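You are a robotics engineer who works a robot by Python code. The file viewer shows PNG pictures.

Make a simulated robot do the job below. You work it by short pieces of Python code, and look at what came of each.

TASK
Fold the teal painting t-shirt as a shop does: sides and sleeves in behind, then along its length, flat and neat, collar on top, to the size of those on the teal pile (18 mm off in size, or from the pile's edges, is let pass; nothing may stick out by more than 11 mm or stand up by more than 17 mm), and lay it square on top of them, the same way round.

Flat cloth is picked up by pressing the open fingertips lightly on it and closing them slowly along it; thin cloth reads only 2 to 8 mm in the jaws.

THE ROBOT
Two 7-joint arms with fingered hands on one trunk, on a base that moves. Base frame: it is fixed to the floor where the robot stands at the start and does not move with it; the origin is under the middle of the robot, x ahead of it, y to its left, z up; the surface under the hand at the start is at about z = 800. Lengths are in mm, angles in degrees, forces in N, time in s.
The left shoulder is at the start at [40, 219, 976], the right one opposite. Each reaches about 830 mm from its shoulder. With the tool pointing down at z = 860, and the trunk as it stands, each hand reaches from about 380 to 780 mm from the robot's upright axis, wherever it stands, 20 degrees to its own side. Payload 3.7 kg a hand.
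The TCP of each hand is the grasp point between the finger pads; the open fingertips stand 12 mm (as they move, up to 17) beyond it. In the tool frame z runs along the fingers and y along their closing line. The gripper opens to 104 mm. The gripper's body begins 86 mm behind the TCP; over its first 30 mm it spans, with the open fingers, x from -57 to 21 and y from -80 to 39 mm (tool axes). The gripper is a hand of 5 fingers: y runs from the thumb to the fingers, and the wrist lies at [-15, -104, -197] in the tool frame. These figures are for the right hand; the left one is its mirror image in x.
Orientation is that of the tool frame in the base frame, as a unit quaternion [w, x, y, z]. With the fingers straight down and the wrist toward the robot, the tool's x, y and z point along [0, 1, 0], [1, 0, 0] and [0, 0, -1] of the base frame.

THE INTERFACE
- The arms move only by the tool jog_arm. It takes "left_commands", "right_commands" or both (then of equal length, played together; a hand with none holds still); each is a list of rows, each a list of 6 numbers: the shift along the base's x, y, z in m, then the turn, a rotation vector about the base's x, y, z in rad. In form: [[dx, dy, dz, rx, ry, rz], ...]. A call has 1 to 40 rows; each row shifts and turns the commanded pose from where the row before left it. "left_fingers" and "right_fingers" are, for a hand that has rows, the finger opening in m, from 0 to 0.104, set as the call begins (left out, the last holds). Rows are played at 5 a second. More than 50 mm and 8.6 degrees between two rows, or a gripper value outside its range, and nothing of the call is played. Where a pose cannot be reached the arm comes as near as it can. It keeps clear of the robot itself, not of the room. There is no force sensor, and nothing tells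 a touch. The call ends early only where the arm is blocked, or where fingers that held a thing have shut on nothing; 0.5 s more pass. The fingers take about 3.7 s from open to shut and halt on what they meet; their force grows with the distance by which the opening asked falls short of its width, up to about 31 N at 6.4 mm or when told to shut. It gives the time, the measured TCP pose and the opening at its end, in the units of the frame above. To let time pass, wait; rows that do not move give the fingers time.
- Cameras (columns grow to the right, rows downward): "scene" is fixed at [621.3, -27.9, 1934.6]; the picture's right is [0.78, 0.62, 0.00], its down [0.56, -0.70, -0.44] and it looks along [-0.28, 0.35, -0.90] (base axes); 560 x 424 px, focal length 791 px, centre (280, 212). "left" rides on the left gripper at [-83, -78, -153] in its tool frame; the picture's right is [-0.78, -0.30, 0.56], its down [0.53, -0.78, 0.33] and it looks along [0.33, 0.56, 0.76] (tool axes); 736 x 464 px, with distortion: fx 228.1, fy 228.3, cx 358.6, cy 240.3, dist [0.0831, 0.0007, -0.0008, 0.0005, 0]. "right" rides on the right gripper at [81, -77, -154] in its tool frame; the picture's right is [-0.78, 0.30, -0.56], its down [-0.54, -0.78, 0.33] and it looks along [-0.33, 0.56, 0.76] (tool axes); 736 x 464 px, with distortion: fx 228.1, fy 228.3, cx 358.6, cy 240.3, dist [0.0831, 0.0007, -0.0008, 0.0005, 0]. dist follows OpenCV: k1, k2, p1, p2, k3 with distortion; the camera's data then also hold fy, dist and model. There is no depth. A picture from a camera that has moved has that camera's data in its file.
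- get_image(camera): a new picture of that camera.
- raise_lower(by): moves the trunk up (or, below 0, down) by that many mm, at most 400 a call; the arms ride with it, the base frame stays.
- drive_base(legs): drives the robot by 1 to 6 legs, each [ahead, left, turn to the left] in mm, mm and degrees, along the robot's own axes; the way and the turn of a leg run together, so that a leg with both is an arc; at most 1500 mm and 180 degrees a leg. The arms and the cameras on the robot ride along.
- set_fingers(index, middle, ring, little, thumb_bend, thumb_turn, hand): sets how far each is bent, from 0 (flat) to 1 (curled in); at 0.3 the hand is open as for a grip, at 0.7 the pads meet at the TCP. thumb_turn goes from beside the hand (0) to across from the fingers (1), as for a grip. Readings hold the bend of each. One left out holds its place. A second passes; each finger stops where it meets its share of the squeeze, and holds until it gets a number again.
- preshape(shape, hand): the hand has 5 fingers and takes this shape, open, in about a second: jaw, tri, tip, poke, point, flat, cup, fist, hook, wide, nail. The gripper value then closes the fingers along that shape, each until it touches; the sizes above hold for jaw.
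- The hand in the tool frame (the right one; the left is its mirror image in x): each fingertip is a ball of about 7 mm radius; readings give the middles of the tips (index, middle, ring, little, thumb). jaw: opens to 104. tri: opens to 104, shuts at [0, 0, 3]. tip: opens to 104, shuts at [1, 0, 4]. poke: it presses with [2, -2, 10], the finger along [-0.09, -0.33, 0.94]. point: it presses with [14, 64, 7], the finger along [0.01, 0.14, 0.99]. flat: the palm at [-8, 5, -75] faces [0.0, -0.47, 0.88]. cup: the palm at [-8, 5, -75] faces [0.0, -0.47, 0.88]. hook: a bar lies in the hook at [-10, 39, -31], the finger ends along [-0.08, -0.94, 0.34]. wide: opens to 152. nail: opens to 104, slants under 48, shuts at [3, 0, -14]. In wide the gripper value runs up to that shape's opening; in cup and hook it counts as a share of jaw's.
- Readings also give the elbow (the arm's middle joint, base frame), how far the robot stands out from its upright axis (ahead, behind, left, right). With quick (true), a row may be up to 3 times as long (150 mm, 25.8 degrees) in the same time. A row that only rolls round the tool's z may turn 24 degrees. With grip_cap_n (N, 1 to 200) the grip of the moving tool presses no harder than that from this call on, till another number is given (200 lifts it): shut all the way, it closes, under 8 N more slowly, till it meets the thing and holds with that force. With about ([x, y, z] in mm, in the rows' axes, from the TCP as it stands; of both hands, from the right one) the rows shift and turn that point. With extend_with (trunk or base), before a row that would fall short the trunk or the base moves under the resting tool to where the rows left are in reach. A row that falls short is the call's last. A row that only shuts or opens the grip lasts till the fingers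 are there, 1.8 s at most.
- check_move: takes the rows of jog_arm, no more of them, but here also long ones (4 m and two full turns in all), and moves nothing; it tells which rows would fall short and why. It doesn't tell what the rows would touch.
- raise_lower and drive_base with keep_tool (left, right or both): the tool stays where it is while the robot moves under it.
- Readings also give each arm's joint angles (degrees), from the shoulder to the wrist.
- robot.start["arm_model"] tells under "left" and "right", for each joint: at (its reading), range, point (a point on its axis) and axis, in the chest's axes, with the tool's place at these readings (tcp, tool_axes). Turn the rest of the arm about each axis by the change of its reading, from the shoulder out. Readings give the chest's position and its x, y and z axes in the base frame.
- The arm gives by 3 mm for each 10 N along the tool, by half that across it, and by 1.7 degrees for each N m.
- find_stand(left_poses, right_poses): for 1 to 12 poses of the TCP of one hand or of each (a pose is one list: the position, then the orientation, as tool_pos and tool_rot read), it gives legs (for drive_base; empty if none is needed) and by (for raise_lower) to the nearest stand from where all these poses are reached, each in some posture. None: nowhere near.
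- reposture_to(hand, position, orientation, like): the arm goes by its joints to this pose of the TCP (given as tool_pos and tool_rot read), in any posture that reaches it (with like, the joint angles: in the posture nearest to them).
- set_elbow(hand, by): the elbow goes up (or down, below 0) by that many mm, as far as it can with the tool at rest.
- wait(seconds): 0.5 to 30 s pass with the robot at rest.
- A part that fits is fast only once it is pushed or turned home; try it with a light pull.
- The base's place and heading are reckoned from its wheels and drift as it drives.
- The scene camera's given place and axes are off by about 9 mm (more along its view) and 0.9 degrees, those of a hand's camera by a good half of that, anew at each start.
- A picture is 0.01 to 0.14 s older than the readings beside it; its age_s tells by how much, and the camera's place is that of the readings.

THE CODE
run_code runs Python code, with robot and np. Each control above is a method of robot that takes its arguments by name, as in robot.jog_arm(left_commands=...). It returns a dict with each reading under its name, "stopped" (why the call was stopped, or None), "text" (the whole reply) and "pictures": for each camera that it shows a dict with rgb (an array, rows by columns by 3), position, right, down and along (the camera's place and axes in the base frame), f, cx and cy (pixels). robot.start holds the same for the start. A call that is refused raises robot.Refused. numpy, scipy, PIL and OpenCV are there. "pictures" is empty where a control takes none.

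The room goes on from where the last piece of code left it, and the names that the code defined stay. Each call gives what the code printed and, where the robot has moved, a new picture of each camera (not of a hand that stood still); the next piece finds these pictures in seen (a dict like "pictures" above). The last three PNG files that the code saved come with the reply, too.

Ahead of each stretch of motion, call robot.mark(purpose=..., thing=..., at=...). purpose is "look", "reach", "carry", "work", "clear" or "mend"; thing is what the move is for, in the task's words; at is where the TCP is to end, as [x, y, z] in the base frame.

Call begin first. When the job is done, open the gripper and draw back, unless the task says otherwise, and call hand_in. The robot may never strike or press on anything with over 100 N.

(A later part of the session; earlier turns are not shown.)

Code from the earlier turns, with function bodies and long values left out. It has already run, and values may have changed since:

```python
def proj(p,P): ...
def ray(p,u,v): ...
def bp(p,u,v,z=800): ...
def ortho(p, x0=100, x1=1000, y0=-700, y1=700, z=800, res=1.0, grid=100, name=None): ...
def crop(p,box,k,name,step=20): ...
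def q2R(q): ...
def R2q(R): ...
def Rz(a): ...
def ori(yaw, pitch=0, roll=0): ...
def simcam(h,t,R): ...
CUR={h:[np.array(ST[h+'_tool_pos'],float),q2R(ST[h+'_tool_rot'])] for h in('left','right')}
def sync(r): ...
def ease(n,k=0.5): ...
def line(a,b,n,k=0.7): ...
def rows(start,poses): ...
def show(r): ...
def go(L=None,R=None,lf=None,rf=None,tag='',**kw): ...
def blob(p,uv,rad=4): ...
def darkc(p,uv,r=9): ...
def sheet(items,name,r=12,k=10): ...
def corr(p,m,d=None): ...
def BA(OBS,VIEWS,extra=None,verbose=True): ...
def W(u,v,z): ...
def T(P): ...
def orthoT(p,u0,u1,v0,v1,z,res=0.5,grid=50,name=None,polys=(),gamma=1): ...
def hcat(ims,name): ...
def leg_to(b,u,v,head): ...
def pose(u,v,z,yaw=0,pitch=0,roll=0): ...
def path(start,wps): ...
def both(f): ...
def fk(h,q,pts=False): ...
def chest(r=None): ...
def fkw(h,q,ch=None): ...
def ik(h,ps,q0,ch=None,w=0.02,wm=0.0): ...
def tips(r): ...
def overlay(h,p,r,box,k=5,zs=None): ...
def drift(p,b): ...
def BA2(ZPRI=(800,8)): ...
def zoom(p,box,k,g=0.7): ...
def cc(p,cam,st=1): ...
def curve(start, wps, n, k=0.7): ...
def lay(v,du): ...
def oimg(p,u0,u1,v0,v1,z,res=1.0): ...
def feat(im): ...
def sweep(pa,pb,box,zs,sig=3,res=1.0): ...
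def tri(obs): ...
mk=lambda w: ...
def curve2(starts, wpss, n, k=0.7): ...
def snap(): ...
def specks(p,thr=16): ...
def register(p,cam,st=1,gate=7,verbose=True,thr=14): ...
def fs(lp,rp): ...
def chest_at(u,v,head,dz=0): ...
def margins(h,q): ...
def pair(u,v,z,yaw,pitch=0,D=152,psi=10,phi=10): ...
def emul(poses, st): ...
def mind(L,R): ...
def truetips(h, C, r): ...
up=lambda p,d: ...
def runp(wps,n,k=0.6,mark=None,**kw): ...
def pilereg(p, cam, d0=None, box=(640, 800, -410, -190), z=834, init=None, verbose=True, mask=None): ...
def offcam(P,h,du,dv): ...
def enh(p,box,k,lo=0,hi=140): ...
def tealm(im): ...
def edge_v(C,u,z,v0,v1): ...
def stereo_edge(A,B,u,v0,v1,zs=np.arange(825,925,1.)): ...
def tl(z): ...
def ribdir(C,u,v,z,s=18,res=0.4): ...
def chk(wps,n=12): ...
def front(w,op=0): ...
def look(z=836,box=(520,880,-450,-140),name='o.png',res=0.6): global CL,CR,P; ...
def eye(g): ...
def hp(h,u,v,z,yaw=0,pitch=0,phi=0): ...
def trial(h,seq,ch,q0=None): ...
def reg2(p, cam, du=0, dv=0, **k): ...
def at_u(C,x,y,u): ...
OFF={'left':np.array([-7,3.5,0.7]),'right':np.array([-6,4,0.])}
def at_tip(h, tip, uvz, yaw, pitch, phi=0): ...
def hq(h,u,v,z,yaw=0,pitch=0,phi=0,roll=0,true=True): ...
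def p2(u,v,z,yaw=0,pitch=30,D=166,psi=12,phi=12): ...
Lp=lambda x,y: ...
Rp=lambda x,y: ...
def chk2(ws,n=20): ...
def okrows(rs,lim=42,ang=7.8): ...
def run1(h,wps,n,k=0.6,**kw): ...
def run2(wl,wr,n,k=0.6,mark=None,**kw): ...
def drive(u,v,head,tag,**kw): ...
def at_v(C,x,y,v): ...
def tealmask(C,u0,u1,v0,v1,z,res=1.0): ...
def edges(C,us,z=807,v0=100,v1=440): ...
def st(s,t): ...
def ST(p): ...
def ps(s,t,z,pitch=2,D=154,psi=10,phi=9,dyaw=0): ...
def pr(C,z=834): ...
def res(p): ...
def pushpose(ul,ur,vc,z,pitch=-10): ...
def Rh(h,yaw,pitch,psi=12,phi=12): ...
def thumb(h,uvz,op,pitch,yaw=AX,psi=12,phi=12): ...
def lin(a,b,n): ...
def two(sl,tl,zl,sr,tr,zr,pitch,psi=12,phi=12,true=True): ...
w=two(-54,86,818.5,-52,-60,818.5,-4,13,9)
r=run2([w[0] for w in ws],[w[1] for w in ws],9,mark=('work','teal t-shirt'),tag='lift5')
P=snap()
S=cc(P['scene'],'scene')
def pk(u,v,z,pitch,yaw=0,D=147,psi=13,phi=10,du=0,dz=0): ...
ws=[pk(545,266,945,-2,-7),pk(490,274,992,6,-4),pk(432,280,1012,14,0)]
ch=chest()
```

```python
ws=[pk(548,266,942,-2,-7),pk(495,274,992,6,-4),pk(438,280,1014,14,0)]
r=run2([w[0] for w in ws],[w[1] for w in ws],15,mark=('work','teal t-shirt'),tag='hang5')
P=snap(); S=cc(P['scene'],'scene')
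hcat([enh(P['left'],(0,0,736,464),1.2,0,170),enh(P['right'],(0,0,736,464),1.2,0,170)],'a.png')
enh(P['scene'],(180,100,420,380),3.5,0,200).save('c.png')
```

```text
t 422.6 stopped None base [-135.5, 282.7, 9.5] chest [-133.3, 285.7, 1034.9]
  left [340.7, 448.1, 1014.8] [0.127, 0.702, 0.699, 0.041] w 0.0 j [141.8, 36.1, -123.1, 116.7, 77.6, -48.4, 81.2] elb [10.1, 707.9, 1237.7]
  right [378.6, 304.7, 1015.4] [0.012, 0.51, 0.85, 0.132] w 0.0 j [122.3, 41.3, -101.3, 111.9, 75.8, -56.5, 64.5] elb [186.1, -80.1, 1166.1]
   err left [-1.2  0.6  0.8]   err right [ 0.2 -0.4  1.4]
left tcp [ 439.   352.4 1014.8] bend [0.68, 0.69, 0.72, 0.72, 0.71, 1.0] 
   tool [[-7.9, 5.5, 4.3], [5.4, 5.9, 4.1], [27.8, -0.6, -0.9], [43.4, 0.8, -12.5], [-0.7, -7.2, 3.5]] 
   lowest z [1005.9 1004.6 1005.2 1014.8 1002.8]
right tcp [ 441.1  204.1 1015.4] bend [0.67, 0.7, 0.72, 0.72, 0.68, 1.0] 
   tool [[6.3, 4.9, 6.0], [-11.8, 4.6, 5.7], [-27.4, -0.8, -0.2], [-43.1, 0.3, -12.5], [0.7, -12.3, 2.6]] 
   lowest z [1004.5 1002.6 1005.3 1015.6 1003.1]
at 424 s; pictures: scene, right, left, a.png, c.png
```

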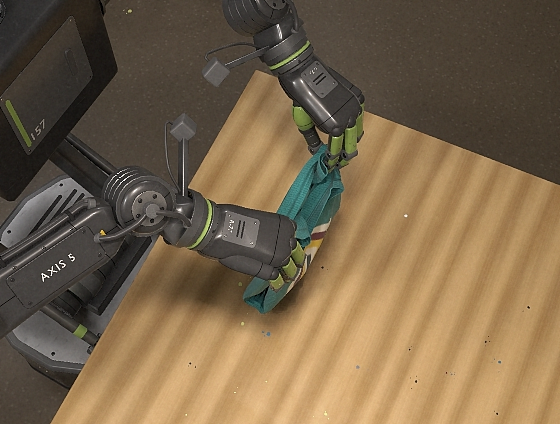

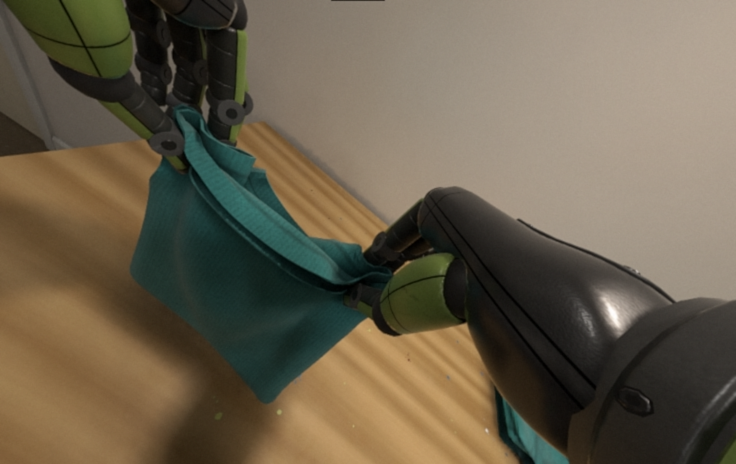

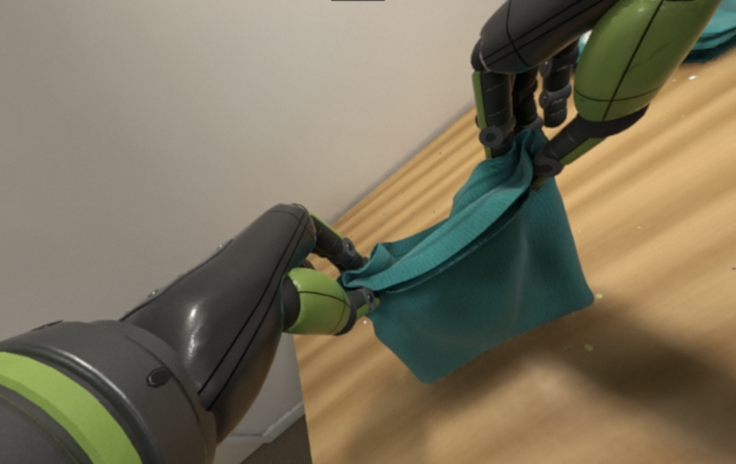

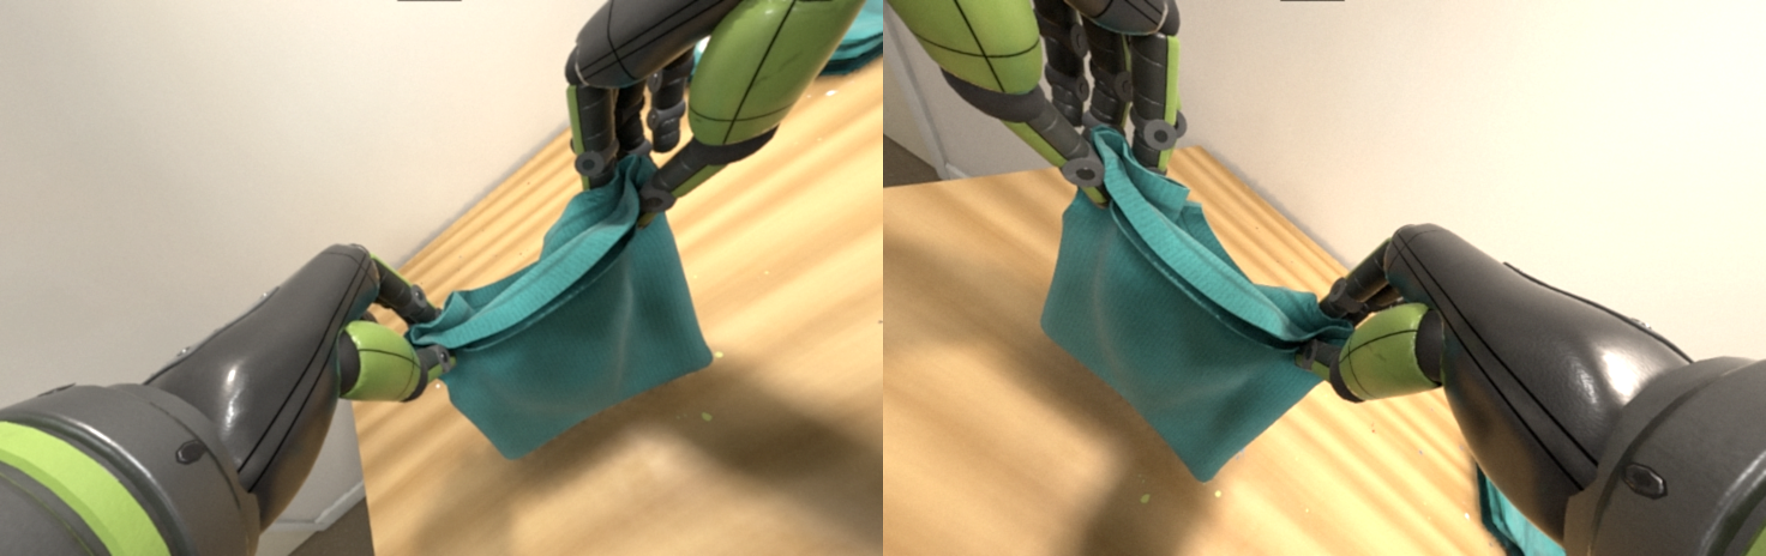

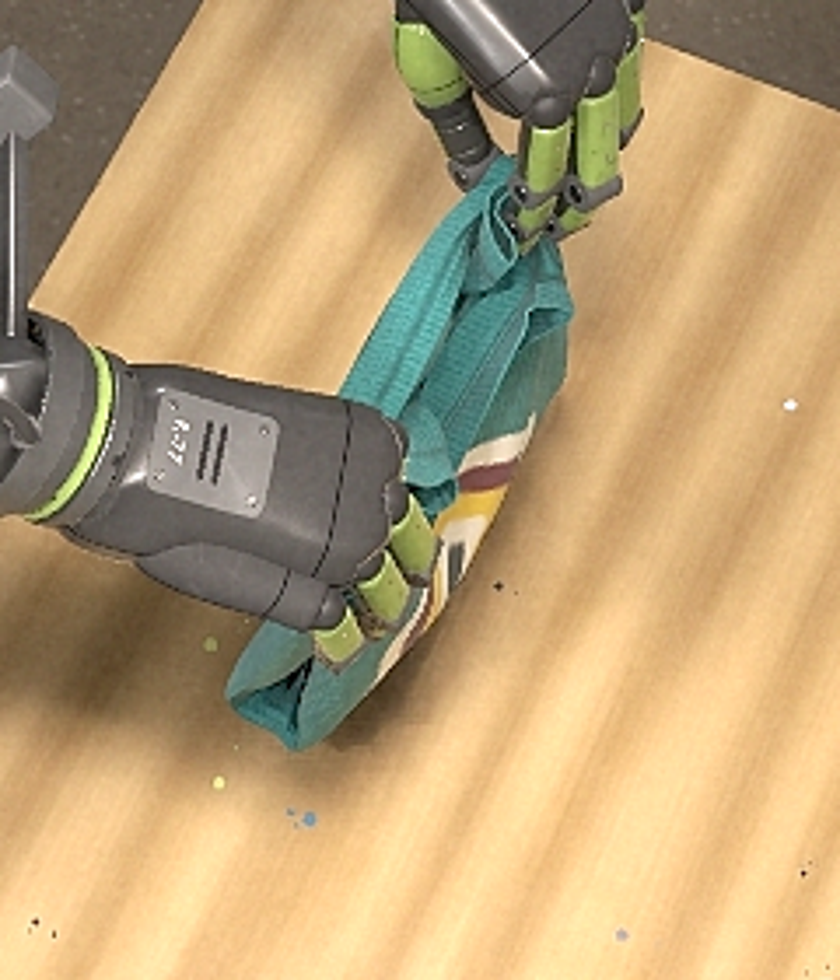

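```python
A=cc(P['left'],'left'); B=cc(P['right'],'right')
print('fold corners',tri([(A,(593,300)),(B,(265,402))]),tri([(A,(425,382)),(B,(131,271))]),tri([(A,(593,300)),(S,(246,301))]))
robot.mark(purpose='work',thing='teal t-shirt',at=CUR['right'][0].round().tolist())
r=drive(-295,280,0,'drive13',keep_tool='both'); tips(r)
```

```text
fold corners (array([387.3, 186.3, 836.7]), [array([0.2, 0.1]), array([ 0.1, -0.2])]) (array([413.5, 383.5, 835.5]), [array([-0.7, -1.1]), array([-1.5,  0.8])]) (array([389.6, 186.9, 835.8]), [array([-3.2, -0.8]), array([-1.4,  0.1])])
t 429.2 stopped None base [-350.8, 207.9, 14.1] chest [-346.0, 204.7, 1036.0]
  left [345.3, 449.1, 1014.4] [0.127, 0.701, 0.701, 0.042] w 0.0 j [111.4, 12.5, -108.7, 44.8, 103.8, -45.0, 22.1] elb [-90.9, 547.1, 1145.1]
  right [382.5, 306.9, 1014.2] [0.01, 0.51, 0.85, 0.132] w 0.0 j [106.6, 14.6, -95.5, 45.0, 91.6, -50.2, 22.1] elb [48.0, 15.0, 1124.0]
[ 444.  352. 1014.] [ 445.  205. 1014.]
left tcp [ 443.7  352.2 1014.4] bend [0.68, 0.69, 0.72, 0.72, 0.71, 1.0] 
   tool [[-7.9, 5.5, 4.3], [5.4, 5.9, 4.1], [27.8, -0.6, -0.9], [43.4, 0.8, -12.5], [-0.7, -7.2, 3.5]] 
   lowest z [1005.5 1004.2 1004.8 1014.5 1002.4]
right tcp [ 445.4  205.2 1014.2] bend [0.67, 0.7, 0.72, 0.72, 0.68, 1.0] 
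   tool [[6.3, 4.9, 6.0], [-11.8, 4.6, 5.7], [-27.4, -0.8, -0.2], [-43.1, 0.3, -12.5], [0.7, -12.3, 2.6]] 
   lowest z [1003.3 1001.4 1004.  1014.3 1001.9]
at 430 s; pictures: scene, right, left
```

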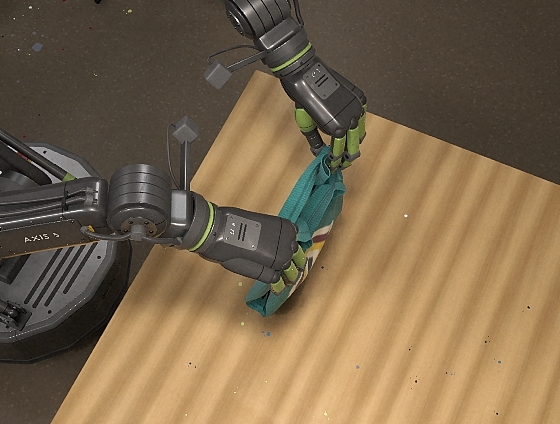

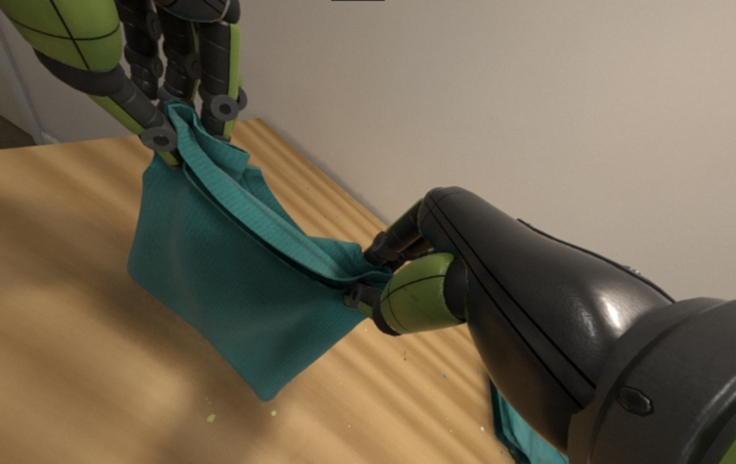

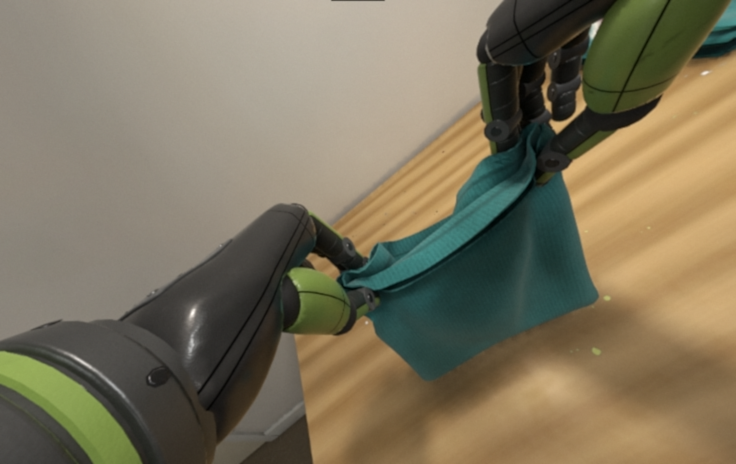

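```python
ws=[pk(436,280,992,16),pk(405,280,972,22),pk(335,280,940,32),pk(290,280,895,40)]
r=run2([w[0] for w in ws],[w[1] for w in ws],14,mark=('work','teal t-shirt'),tag='lay5a')
P=snap(); S=cc(P['scene'],'scene')
hcat([enh(P['left'],(0,0,736,464),1.2,0,170),enh(P['right'],(0,0,736,464),1.2,0,170)],'a.png')
orthoT(S,150,520,120,470,815,res=0.5,gamma=0.7).save('c.png')
```

```text
t 437.7 stopped None base [-350.7, 207.9, 14.1] chest [-347.6, 204.3, 1036.3]
  left [197.7, 411.1, 895.7] [0.237, 0.682, 0.651, 0.234] w 0.0 j [101.7, 38.3, -114.3, 115.5, 5.5, -56.2, 103.3] elb [-160.1, 665.0, 1081.0]
  right [233.8, 269.0, 896.0] [0.169, 0.468, 0.819, 0.286] w 0.0 j [91.8, 42.8, -102.2, 116.1, 6.4, -56.1, 92.7] elb [31.0, -133.9, 1040.0]
   err left [-0.6 -0.6  0.7]   err right [-1.  -0.3  1. ]
left tcp [291.3 351.1 895.7] bend [0.68, 0.69, 0.72, 0.72, 0.71, 1.0] 
   tool [[-7.9, 5.5, 4.3], [5.5, 7.0, 5.2], [27.8, -0.6, -0.9], [43.4, 0.8, -12.5], [-0.7, -7.2, 3.5]] 
   lowest z [888.7 889.1 889.3 899.4 881.4]
right tcp [291.9 204.4 896. ] bend [0.66, 0.7, 0.72, 0.72, 0.68, 1.0] 
   tool [[7.6, 6.3, 5.9], [-11.8, 4.6, 5.7], [-27.4, -0.8, -0.2], [-43.1, 0.3, -12.5], [1.0, -9.9, 3.2]] 
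   lowest z [888.3 887.5 888.9 899.3 880.3]
at 438 s; pictures: scene, right, left, a.png, c.png
```

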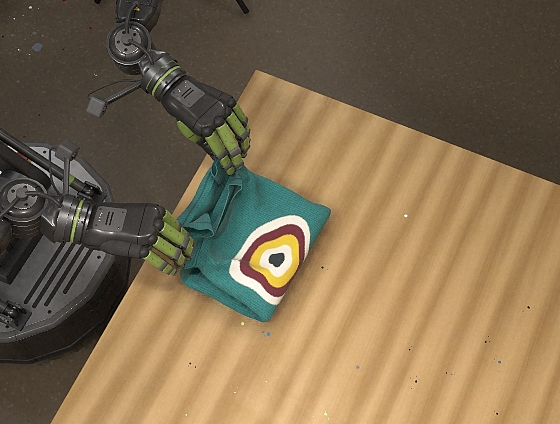

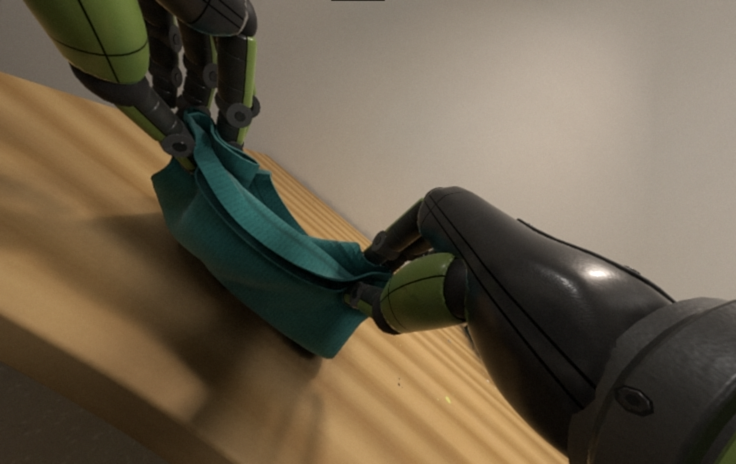

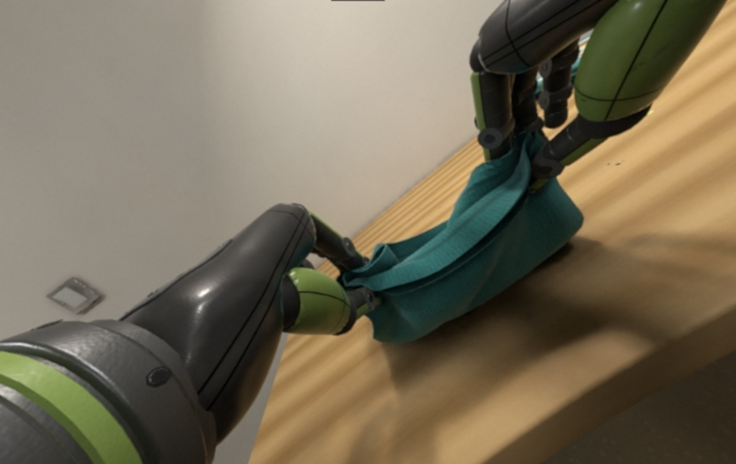

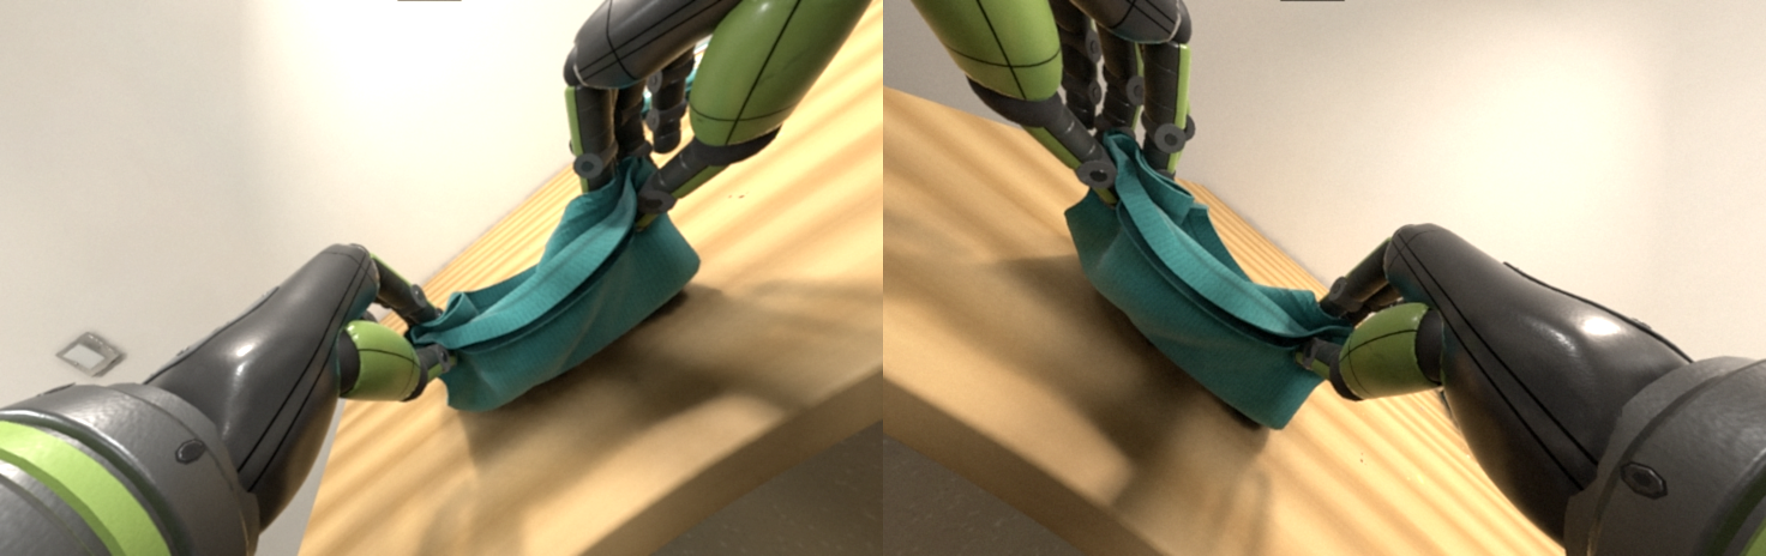

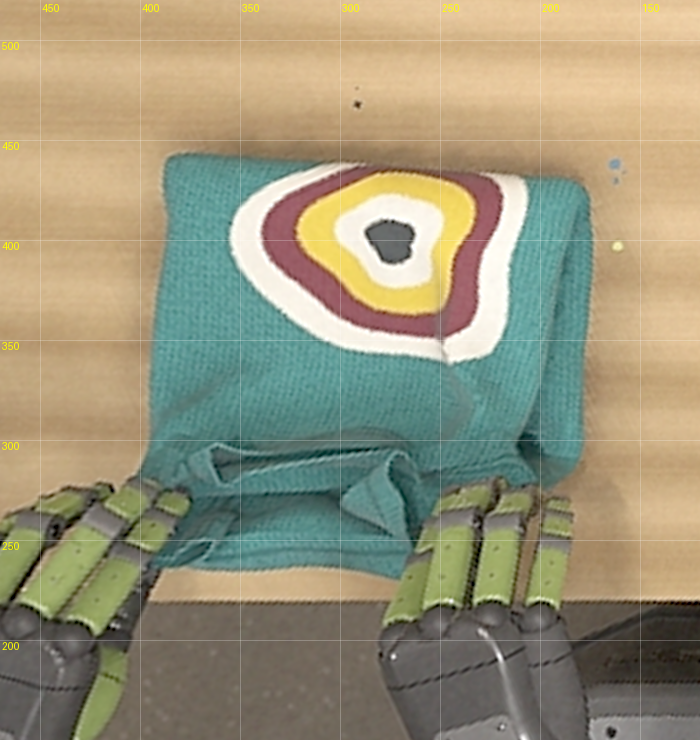

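```python
ws=[pk(258,280,862,46),pk(236,280,836,50)]
r=run2([w[0] for w in ws],[w[1] for w in ws],9,mark=('work','teal t-shirt'),tag='lay5b')
P=snap(); S=cc(P['scene'],'scene')
hcat([enh(P['left'],(230,80,640,400),2.2,0,150),enh(P['right'],(96,80,506,400),2.2,0,150)],'a.png')
orthoT(S,150,520,120,470,815,res=0.5,gamma=0.7).save('c.png')
```

```text
t 440.2 stopped None base [-350.7, 207.9, 14.1] chest [-348.0, 204.0, 1034.3]
  left [145.2, 398.2, 836.4] [0.278, 0.664, 0.624, 0.303] w 0.0 j [87.7, 38.9, -118.7, 123.3, -22.0, -72.5, 110.3] elb [-160.1, 668.9, 1015.3]
  right [180.9, 255.9, 836.6] [0.227, 0.447, 0.795, 0.34] w 0.0 j [77.0, 44.2, -106.1, 124.0, -23.4, -68.2, 101.0] elb [20.0, -142.9, 975.1]
   err left [-0.7 -0.4  0.4]   err right [-1.5 -0.3  0.6]
left tcp [237.2 351.2 836.4] bend [0.68, 0.69, 0.72, 0.72, 0.71, 1.0] 
   tool [[-7.9, 5.5, 4.3], [5.5, 7.0, 5.2], [27.8, -0.6, -0.9], [43.4, 0.8, -12.5], [-0.7, -7.2, 3.5]] 
   lowest z [830.2 831.5 831.1 840.7 821.7]
right tcp [237.4 204.5 836.6] bend [0.65, 0.7, 0.72, 0.72, 0.69, 1.0] 
   tool [[6.1, 6.4, 4.8], [-11.8, 4.6, 5.7], [-27.4, -0.8, -0.2], [-43.1, 0.3, -12.5], [1.0, -9.9, 3.2]] 
   lowest z [830.8 829.9 830.7 840.6 820. ]
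at 443 s; pictures: scene, right, left, a.png, c.png
```

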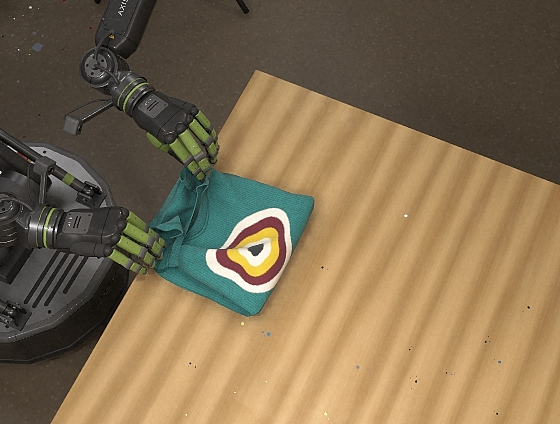

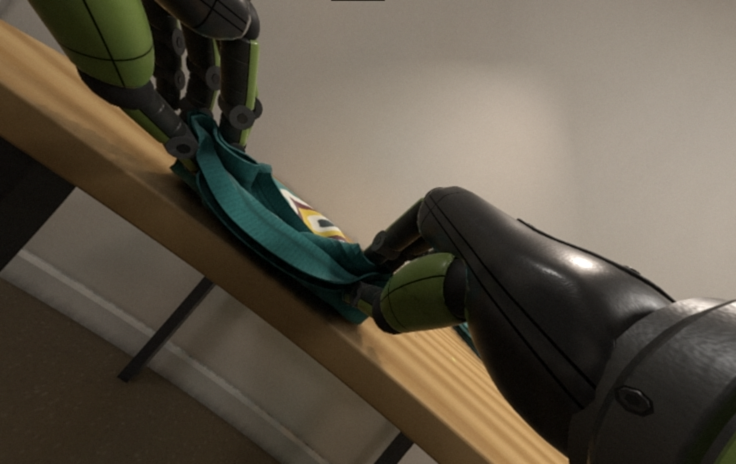

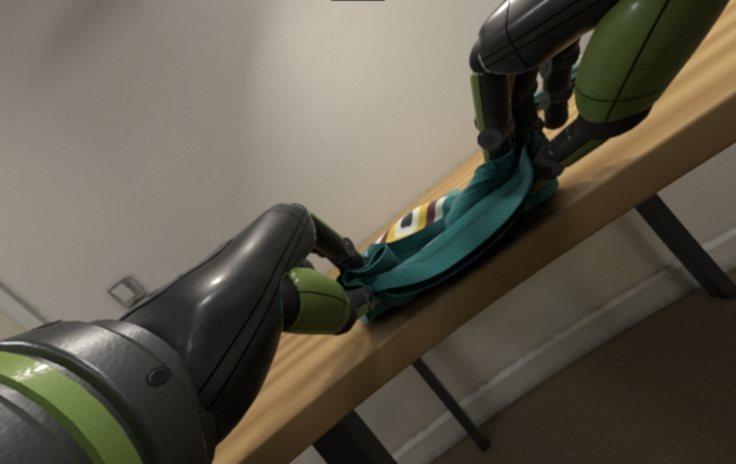

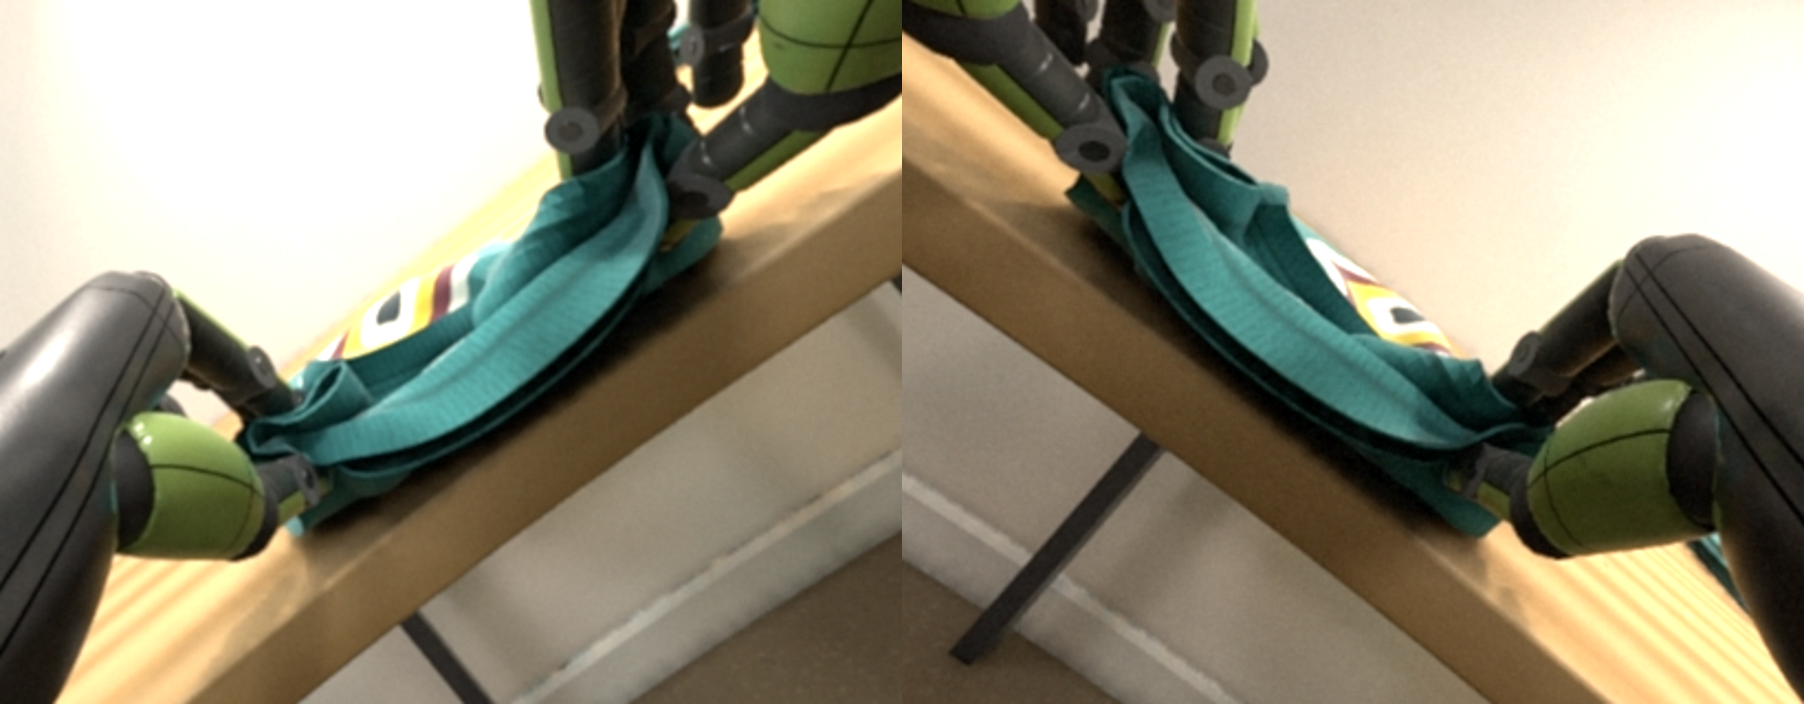

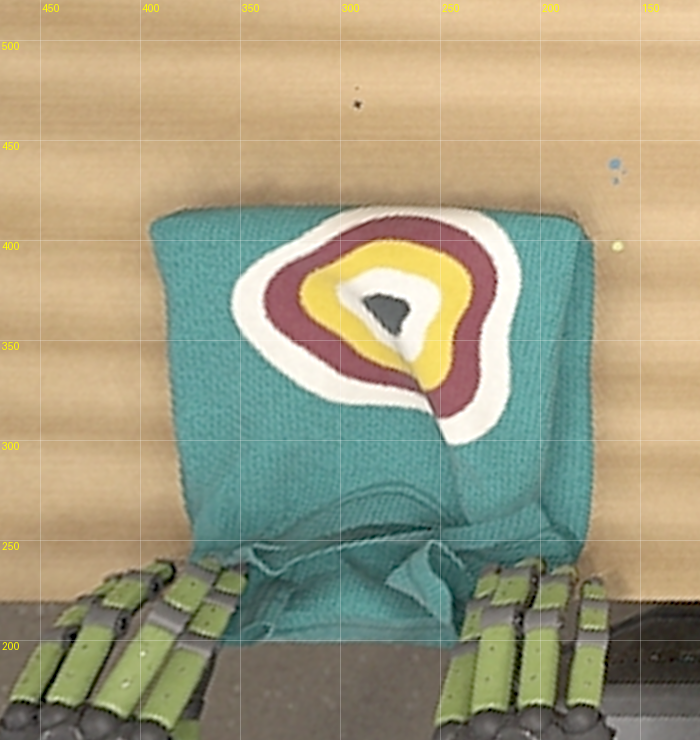

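```python
ws=[pk(224,280,828,52,D=151),pk(214,280,823,54,D=154)]
r=run2([w[0] for w in ws],[w[1] for w in ws],6,mark=('work','teal t-shirt'),tag='lay5c')
P=snap(); S=cc(P['scene'],'scene')
hcat([enh(P['left'],(230,80,640,400),2.2,0,150),enh(P['right'],(96,80,506,400),2.2,0,150)],'a.png')
orthoT(S,130,470,120,470,820,res=0.45,gamma=0.7).save('c.png')
```

```text
t 448.3 stopped None base [-350.7, 207.9, 14.1] chest [-348.1, 204.2, 1036.6]
  left [122.8, 395.7, 823.2] [0.291, 0.657, 0.61, 0.333] w 0.0 j [82.5, 39.2, -120.8, 124.9, -31.9, -78.2, 110.3] elb [-165.0, 669.1, 993.1]
  right [160.2, 247.3, 824.3] [0.251, 0.435, 0.784, 0.365] w 0.0 j [72.2, 44.9, -108.8, 125.5, -34.6, -72.4, 103.1] elb [12.0, -147.9, 957.9]
   err left [-0.9 -1.   0.2]   err right [-1.7 -0.2  1.3]
left tcp [214.9 354.2 823.2] bend [0.68, 0.69, 0.72, 0.72, 0.71, 1.0] 
   tool [[-7.9, 5.5, 4.3], [5.5, 7.0, 5.2], [27.8, -0.6, -0.9], [43.4, 0.8, -12.5], [-0.7, -7.2, 3.5]] 
   lowest z [817.3 819.  818.6 828.  808.3]
right tcp [215.3 201.2 824.3] bend [0.65, 0.7, 0.72, 0.72, 0.69, 1.0] 
   tool [[6.1, 6.4, 4.8], [-11.8, 4.6, 5.7], [-27.4, -0.8, -0.2], [-43.1, 0.3, -12.5], [1.0, -9.9, 3.2]] 
   lowest z [819.  818.4 818.9 828.4 807.5]
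at 451 s; pictures: scene, right, left, a.png, c.png
```

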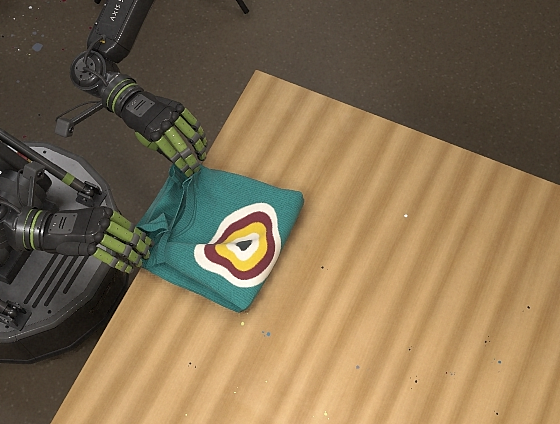

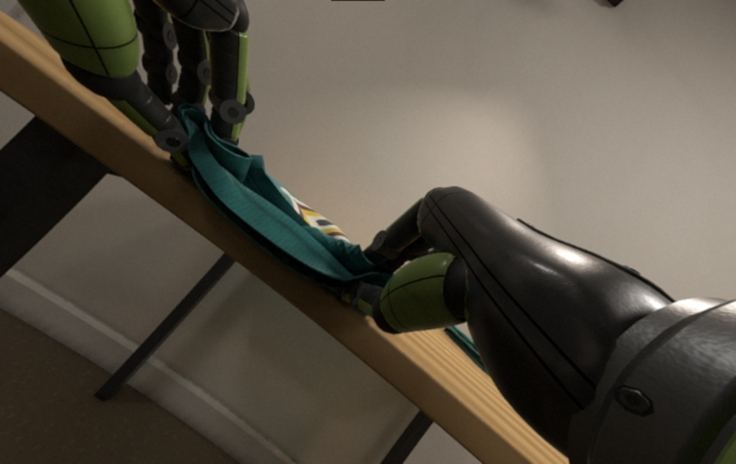

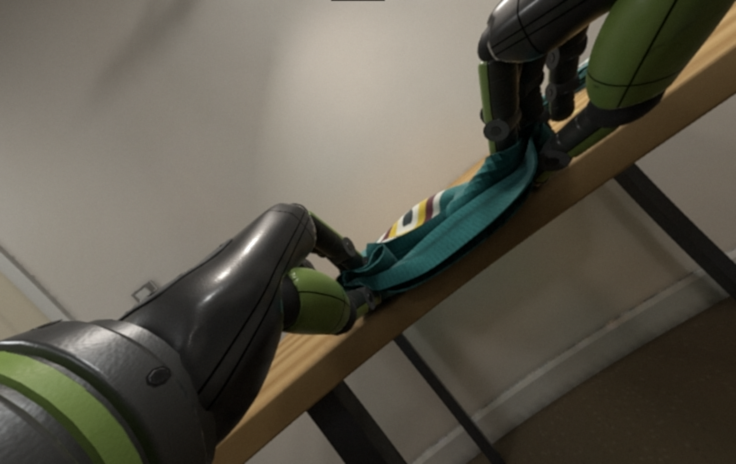

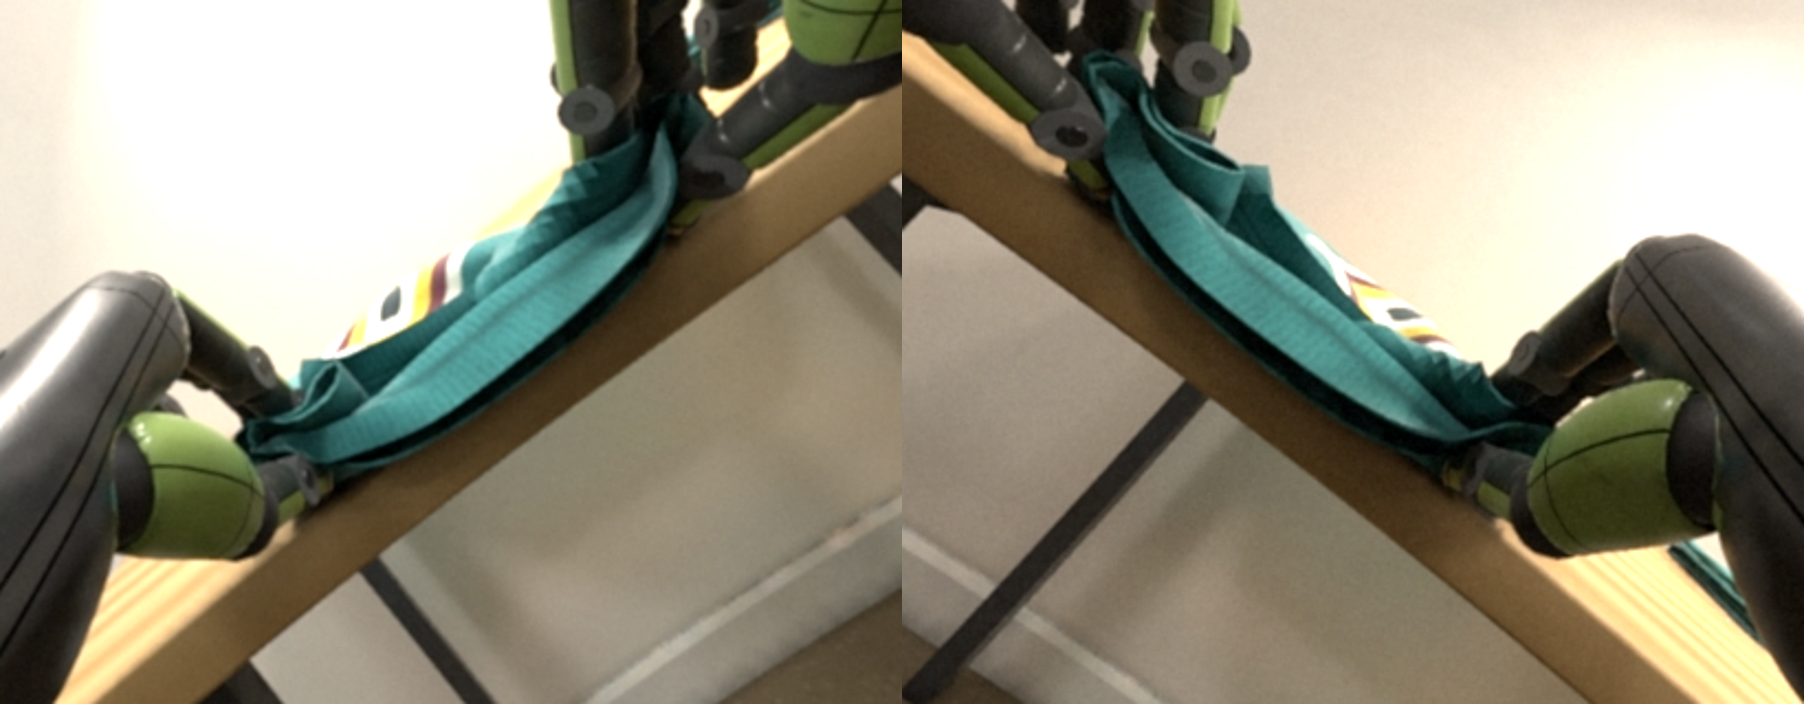

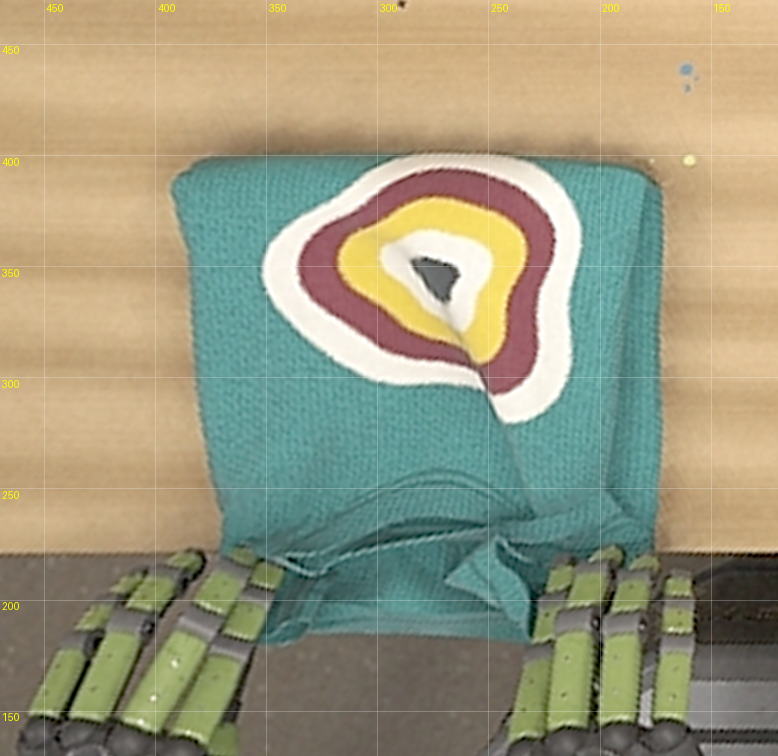

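```python
w=[thumb('left',(201,356,797),64,56,0,13,10),thumb('right',(201,199,797),64,56,0,13,10)]
print(T(w[0][0]).round(),T(w[1][0]).round())
robot.mark(purpose='clear',thing='teal t-shirt',at=w[1][0].round().tolist())
r=go(lin(CUR['left'],w[0],6)+[w[0]]*4,lin(CUR['right'],w[1],6)+[w[1]]*4,lf=64,rf=64,tag='rel6'); tips(r)
P=snap(); S=cc(P['scene'],'scene')
hcat([enh(P['left'],(230,80,640,400),2.2,0,150),enh(P['right'],(96,80,506,400),2.2,0,150)],'a.png')
orthoT(S,130,470,120,470,820,res=0.45,gamma=0.7).save('c.png')
```

```text
[220. 348. 831.] [220. 207. 831.]
t 454.7 stopped None base [-350.7, 207.9, 14.1] chest [-348.0, 204.2, 1037.0]
  left [128.9, 390.0, 830.9] [0.298, 0.653, 0.606, 0.343] w 64.6 j [83.0, 37.6, -120.7, 124.0, -32.2, -79.3, 110.4] elb [-158.0, 664.1, 996.1]
  right [162.8, 254.4, 831.3] [0.264, 0.43, 0.779, 0.373] w 64.6 j [72.0, 43.5, -108.1, 124.7, -35.7, -73.2, 102.4] elb [15.0, -141.1, 956.1]
   err left [-1.  -0.5  0.3]   err right [-0.9 -0.3  0.7]
left tcp [219.4 347.2 830.9] bend [0.45, 0.45, 0.45, 0.48, 0.45, 0.99] 
   tool [[-5.9, 38.9, 4.6], [10.8, 39.0, 4.3], [27.9, 39.6, -0.1], [41.3, 34.6, -11.3], [0.0, -40.1, 3.4]] 
   lowest z [852.  853.7 858.3 862.  789.6]
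right tcp [219.5 207.5 831.3] bend [0.45, 0.45, 0.45, 0.46, 0.45, 0.99] 
   tool [[6.3, 38.7, 4.0], [-11.5, 38.3, 4.5], [-26.4, 39.8, 0.5], [-41.7, 41.4, -12.7], [-0.4, -39.8, 2.6]] 
   lowest z [852.7 853.7 858.5 868.9 790.7]
at 455 s; pictures: scene, right, left, a.png, c.png
```

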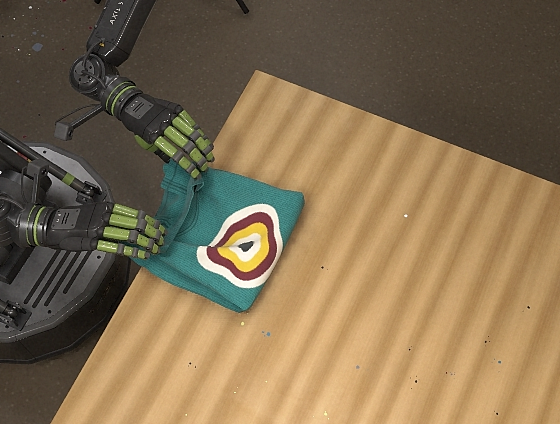

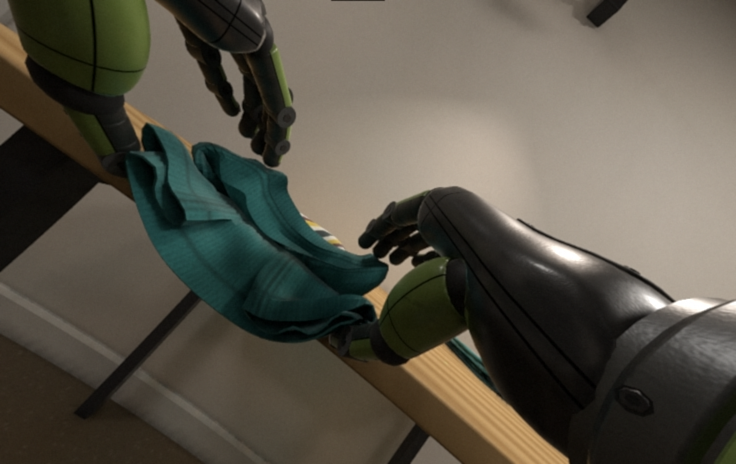

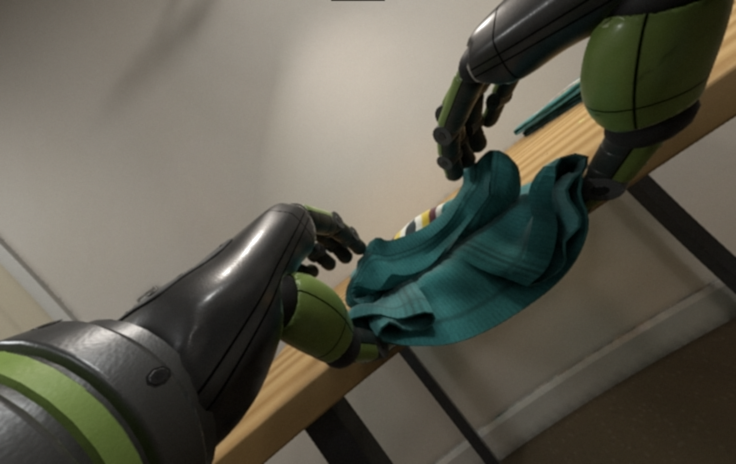

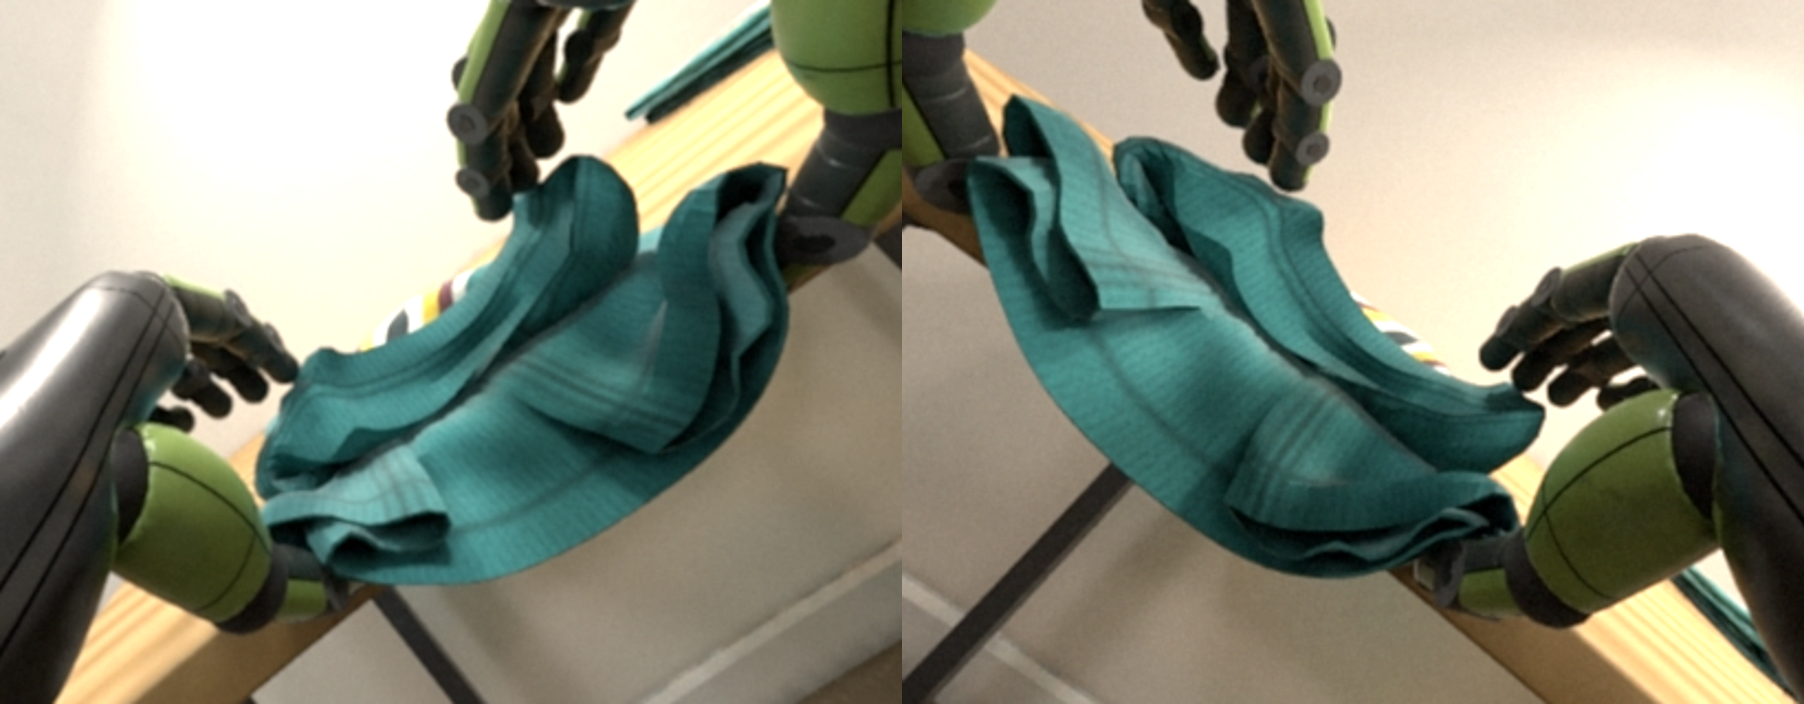

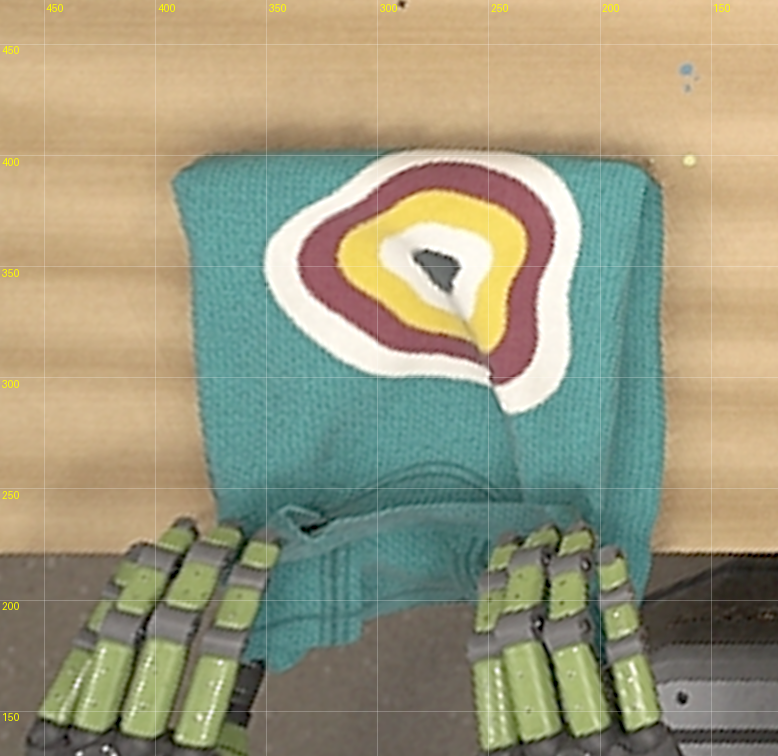

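```python
A=cc(P['left'],'left'); B=cc(P['right'],'right')
crop(P['left'],(340,130,600,360),4,'a.png'); crop(P['right'],(120,110,400,350),4,'b.png')
S0=cc(robot.start['pictures']['scene'],'scene')
orthoT(S0,200,860,-200,600,805,res=0.8,gamma=0.7).save('c.png')
```

```text
at 455 s; pictures: a.png, b.png, c.png
```

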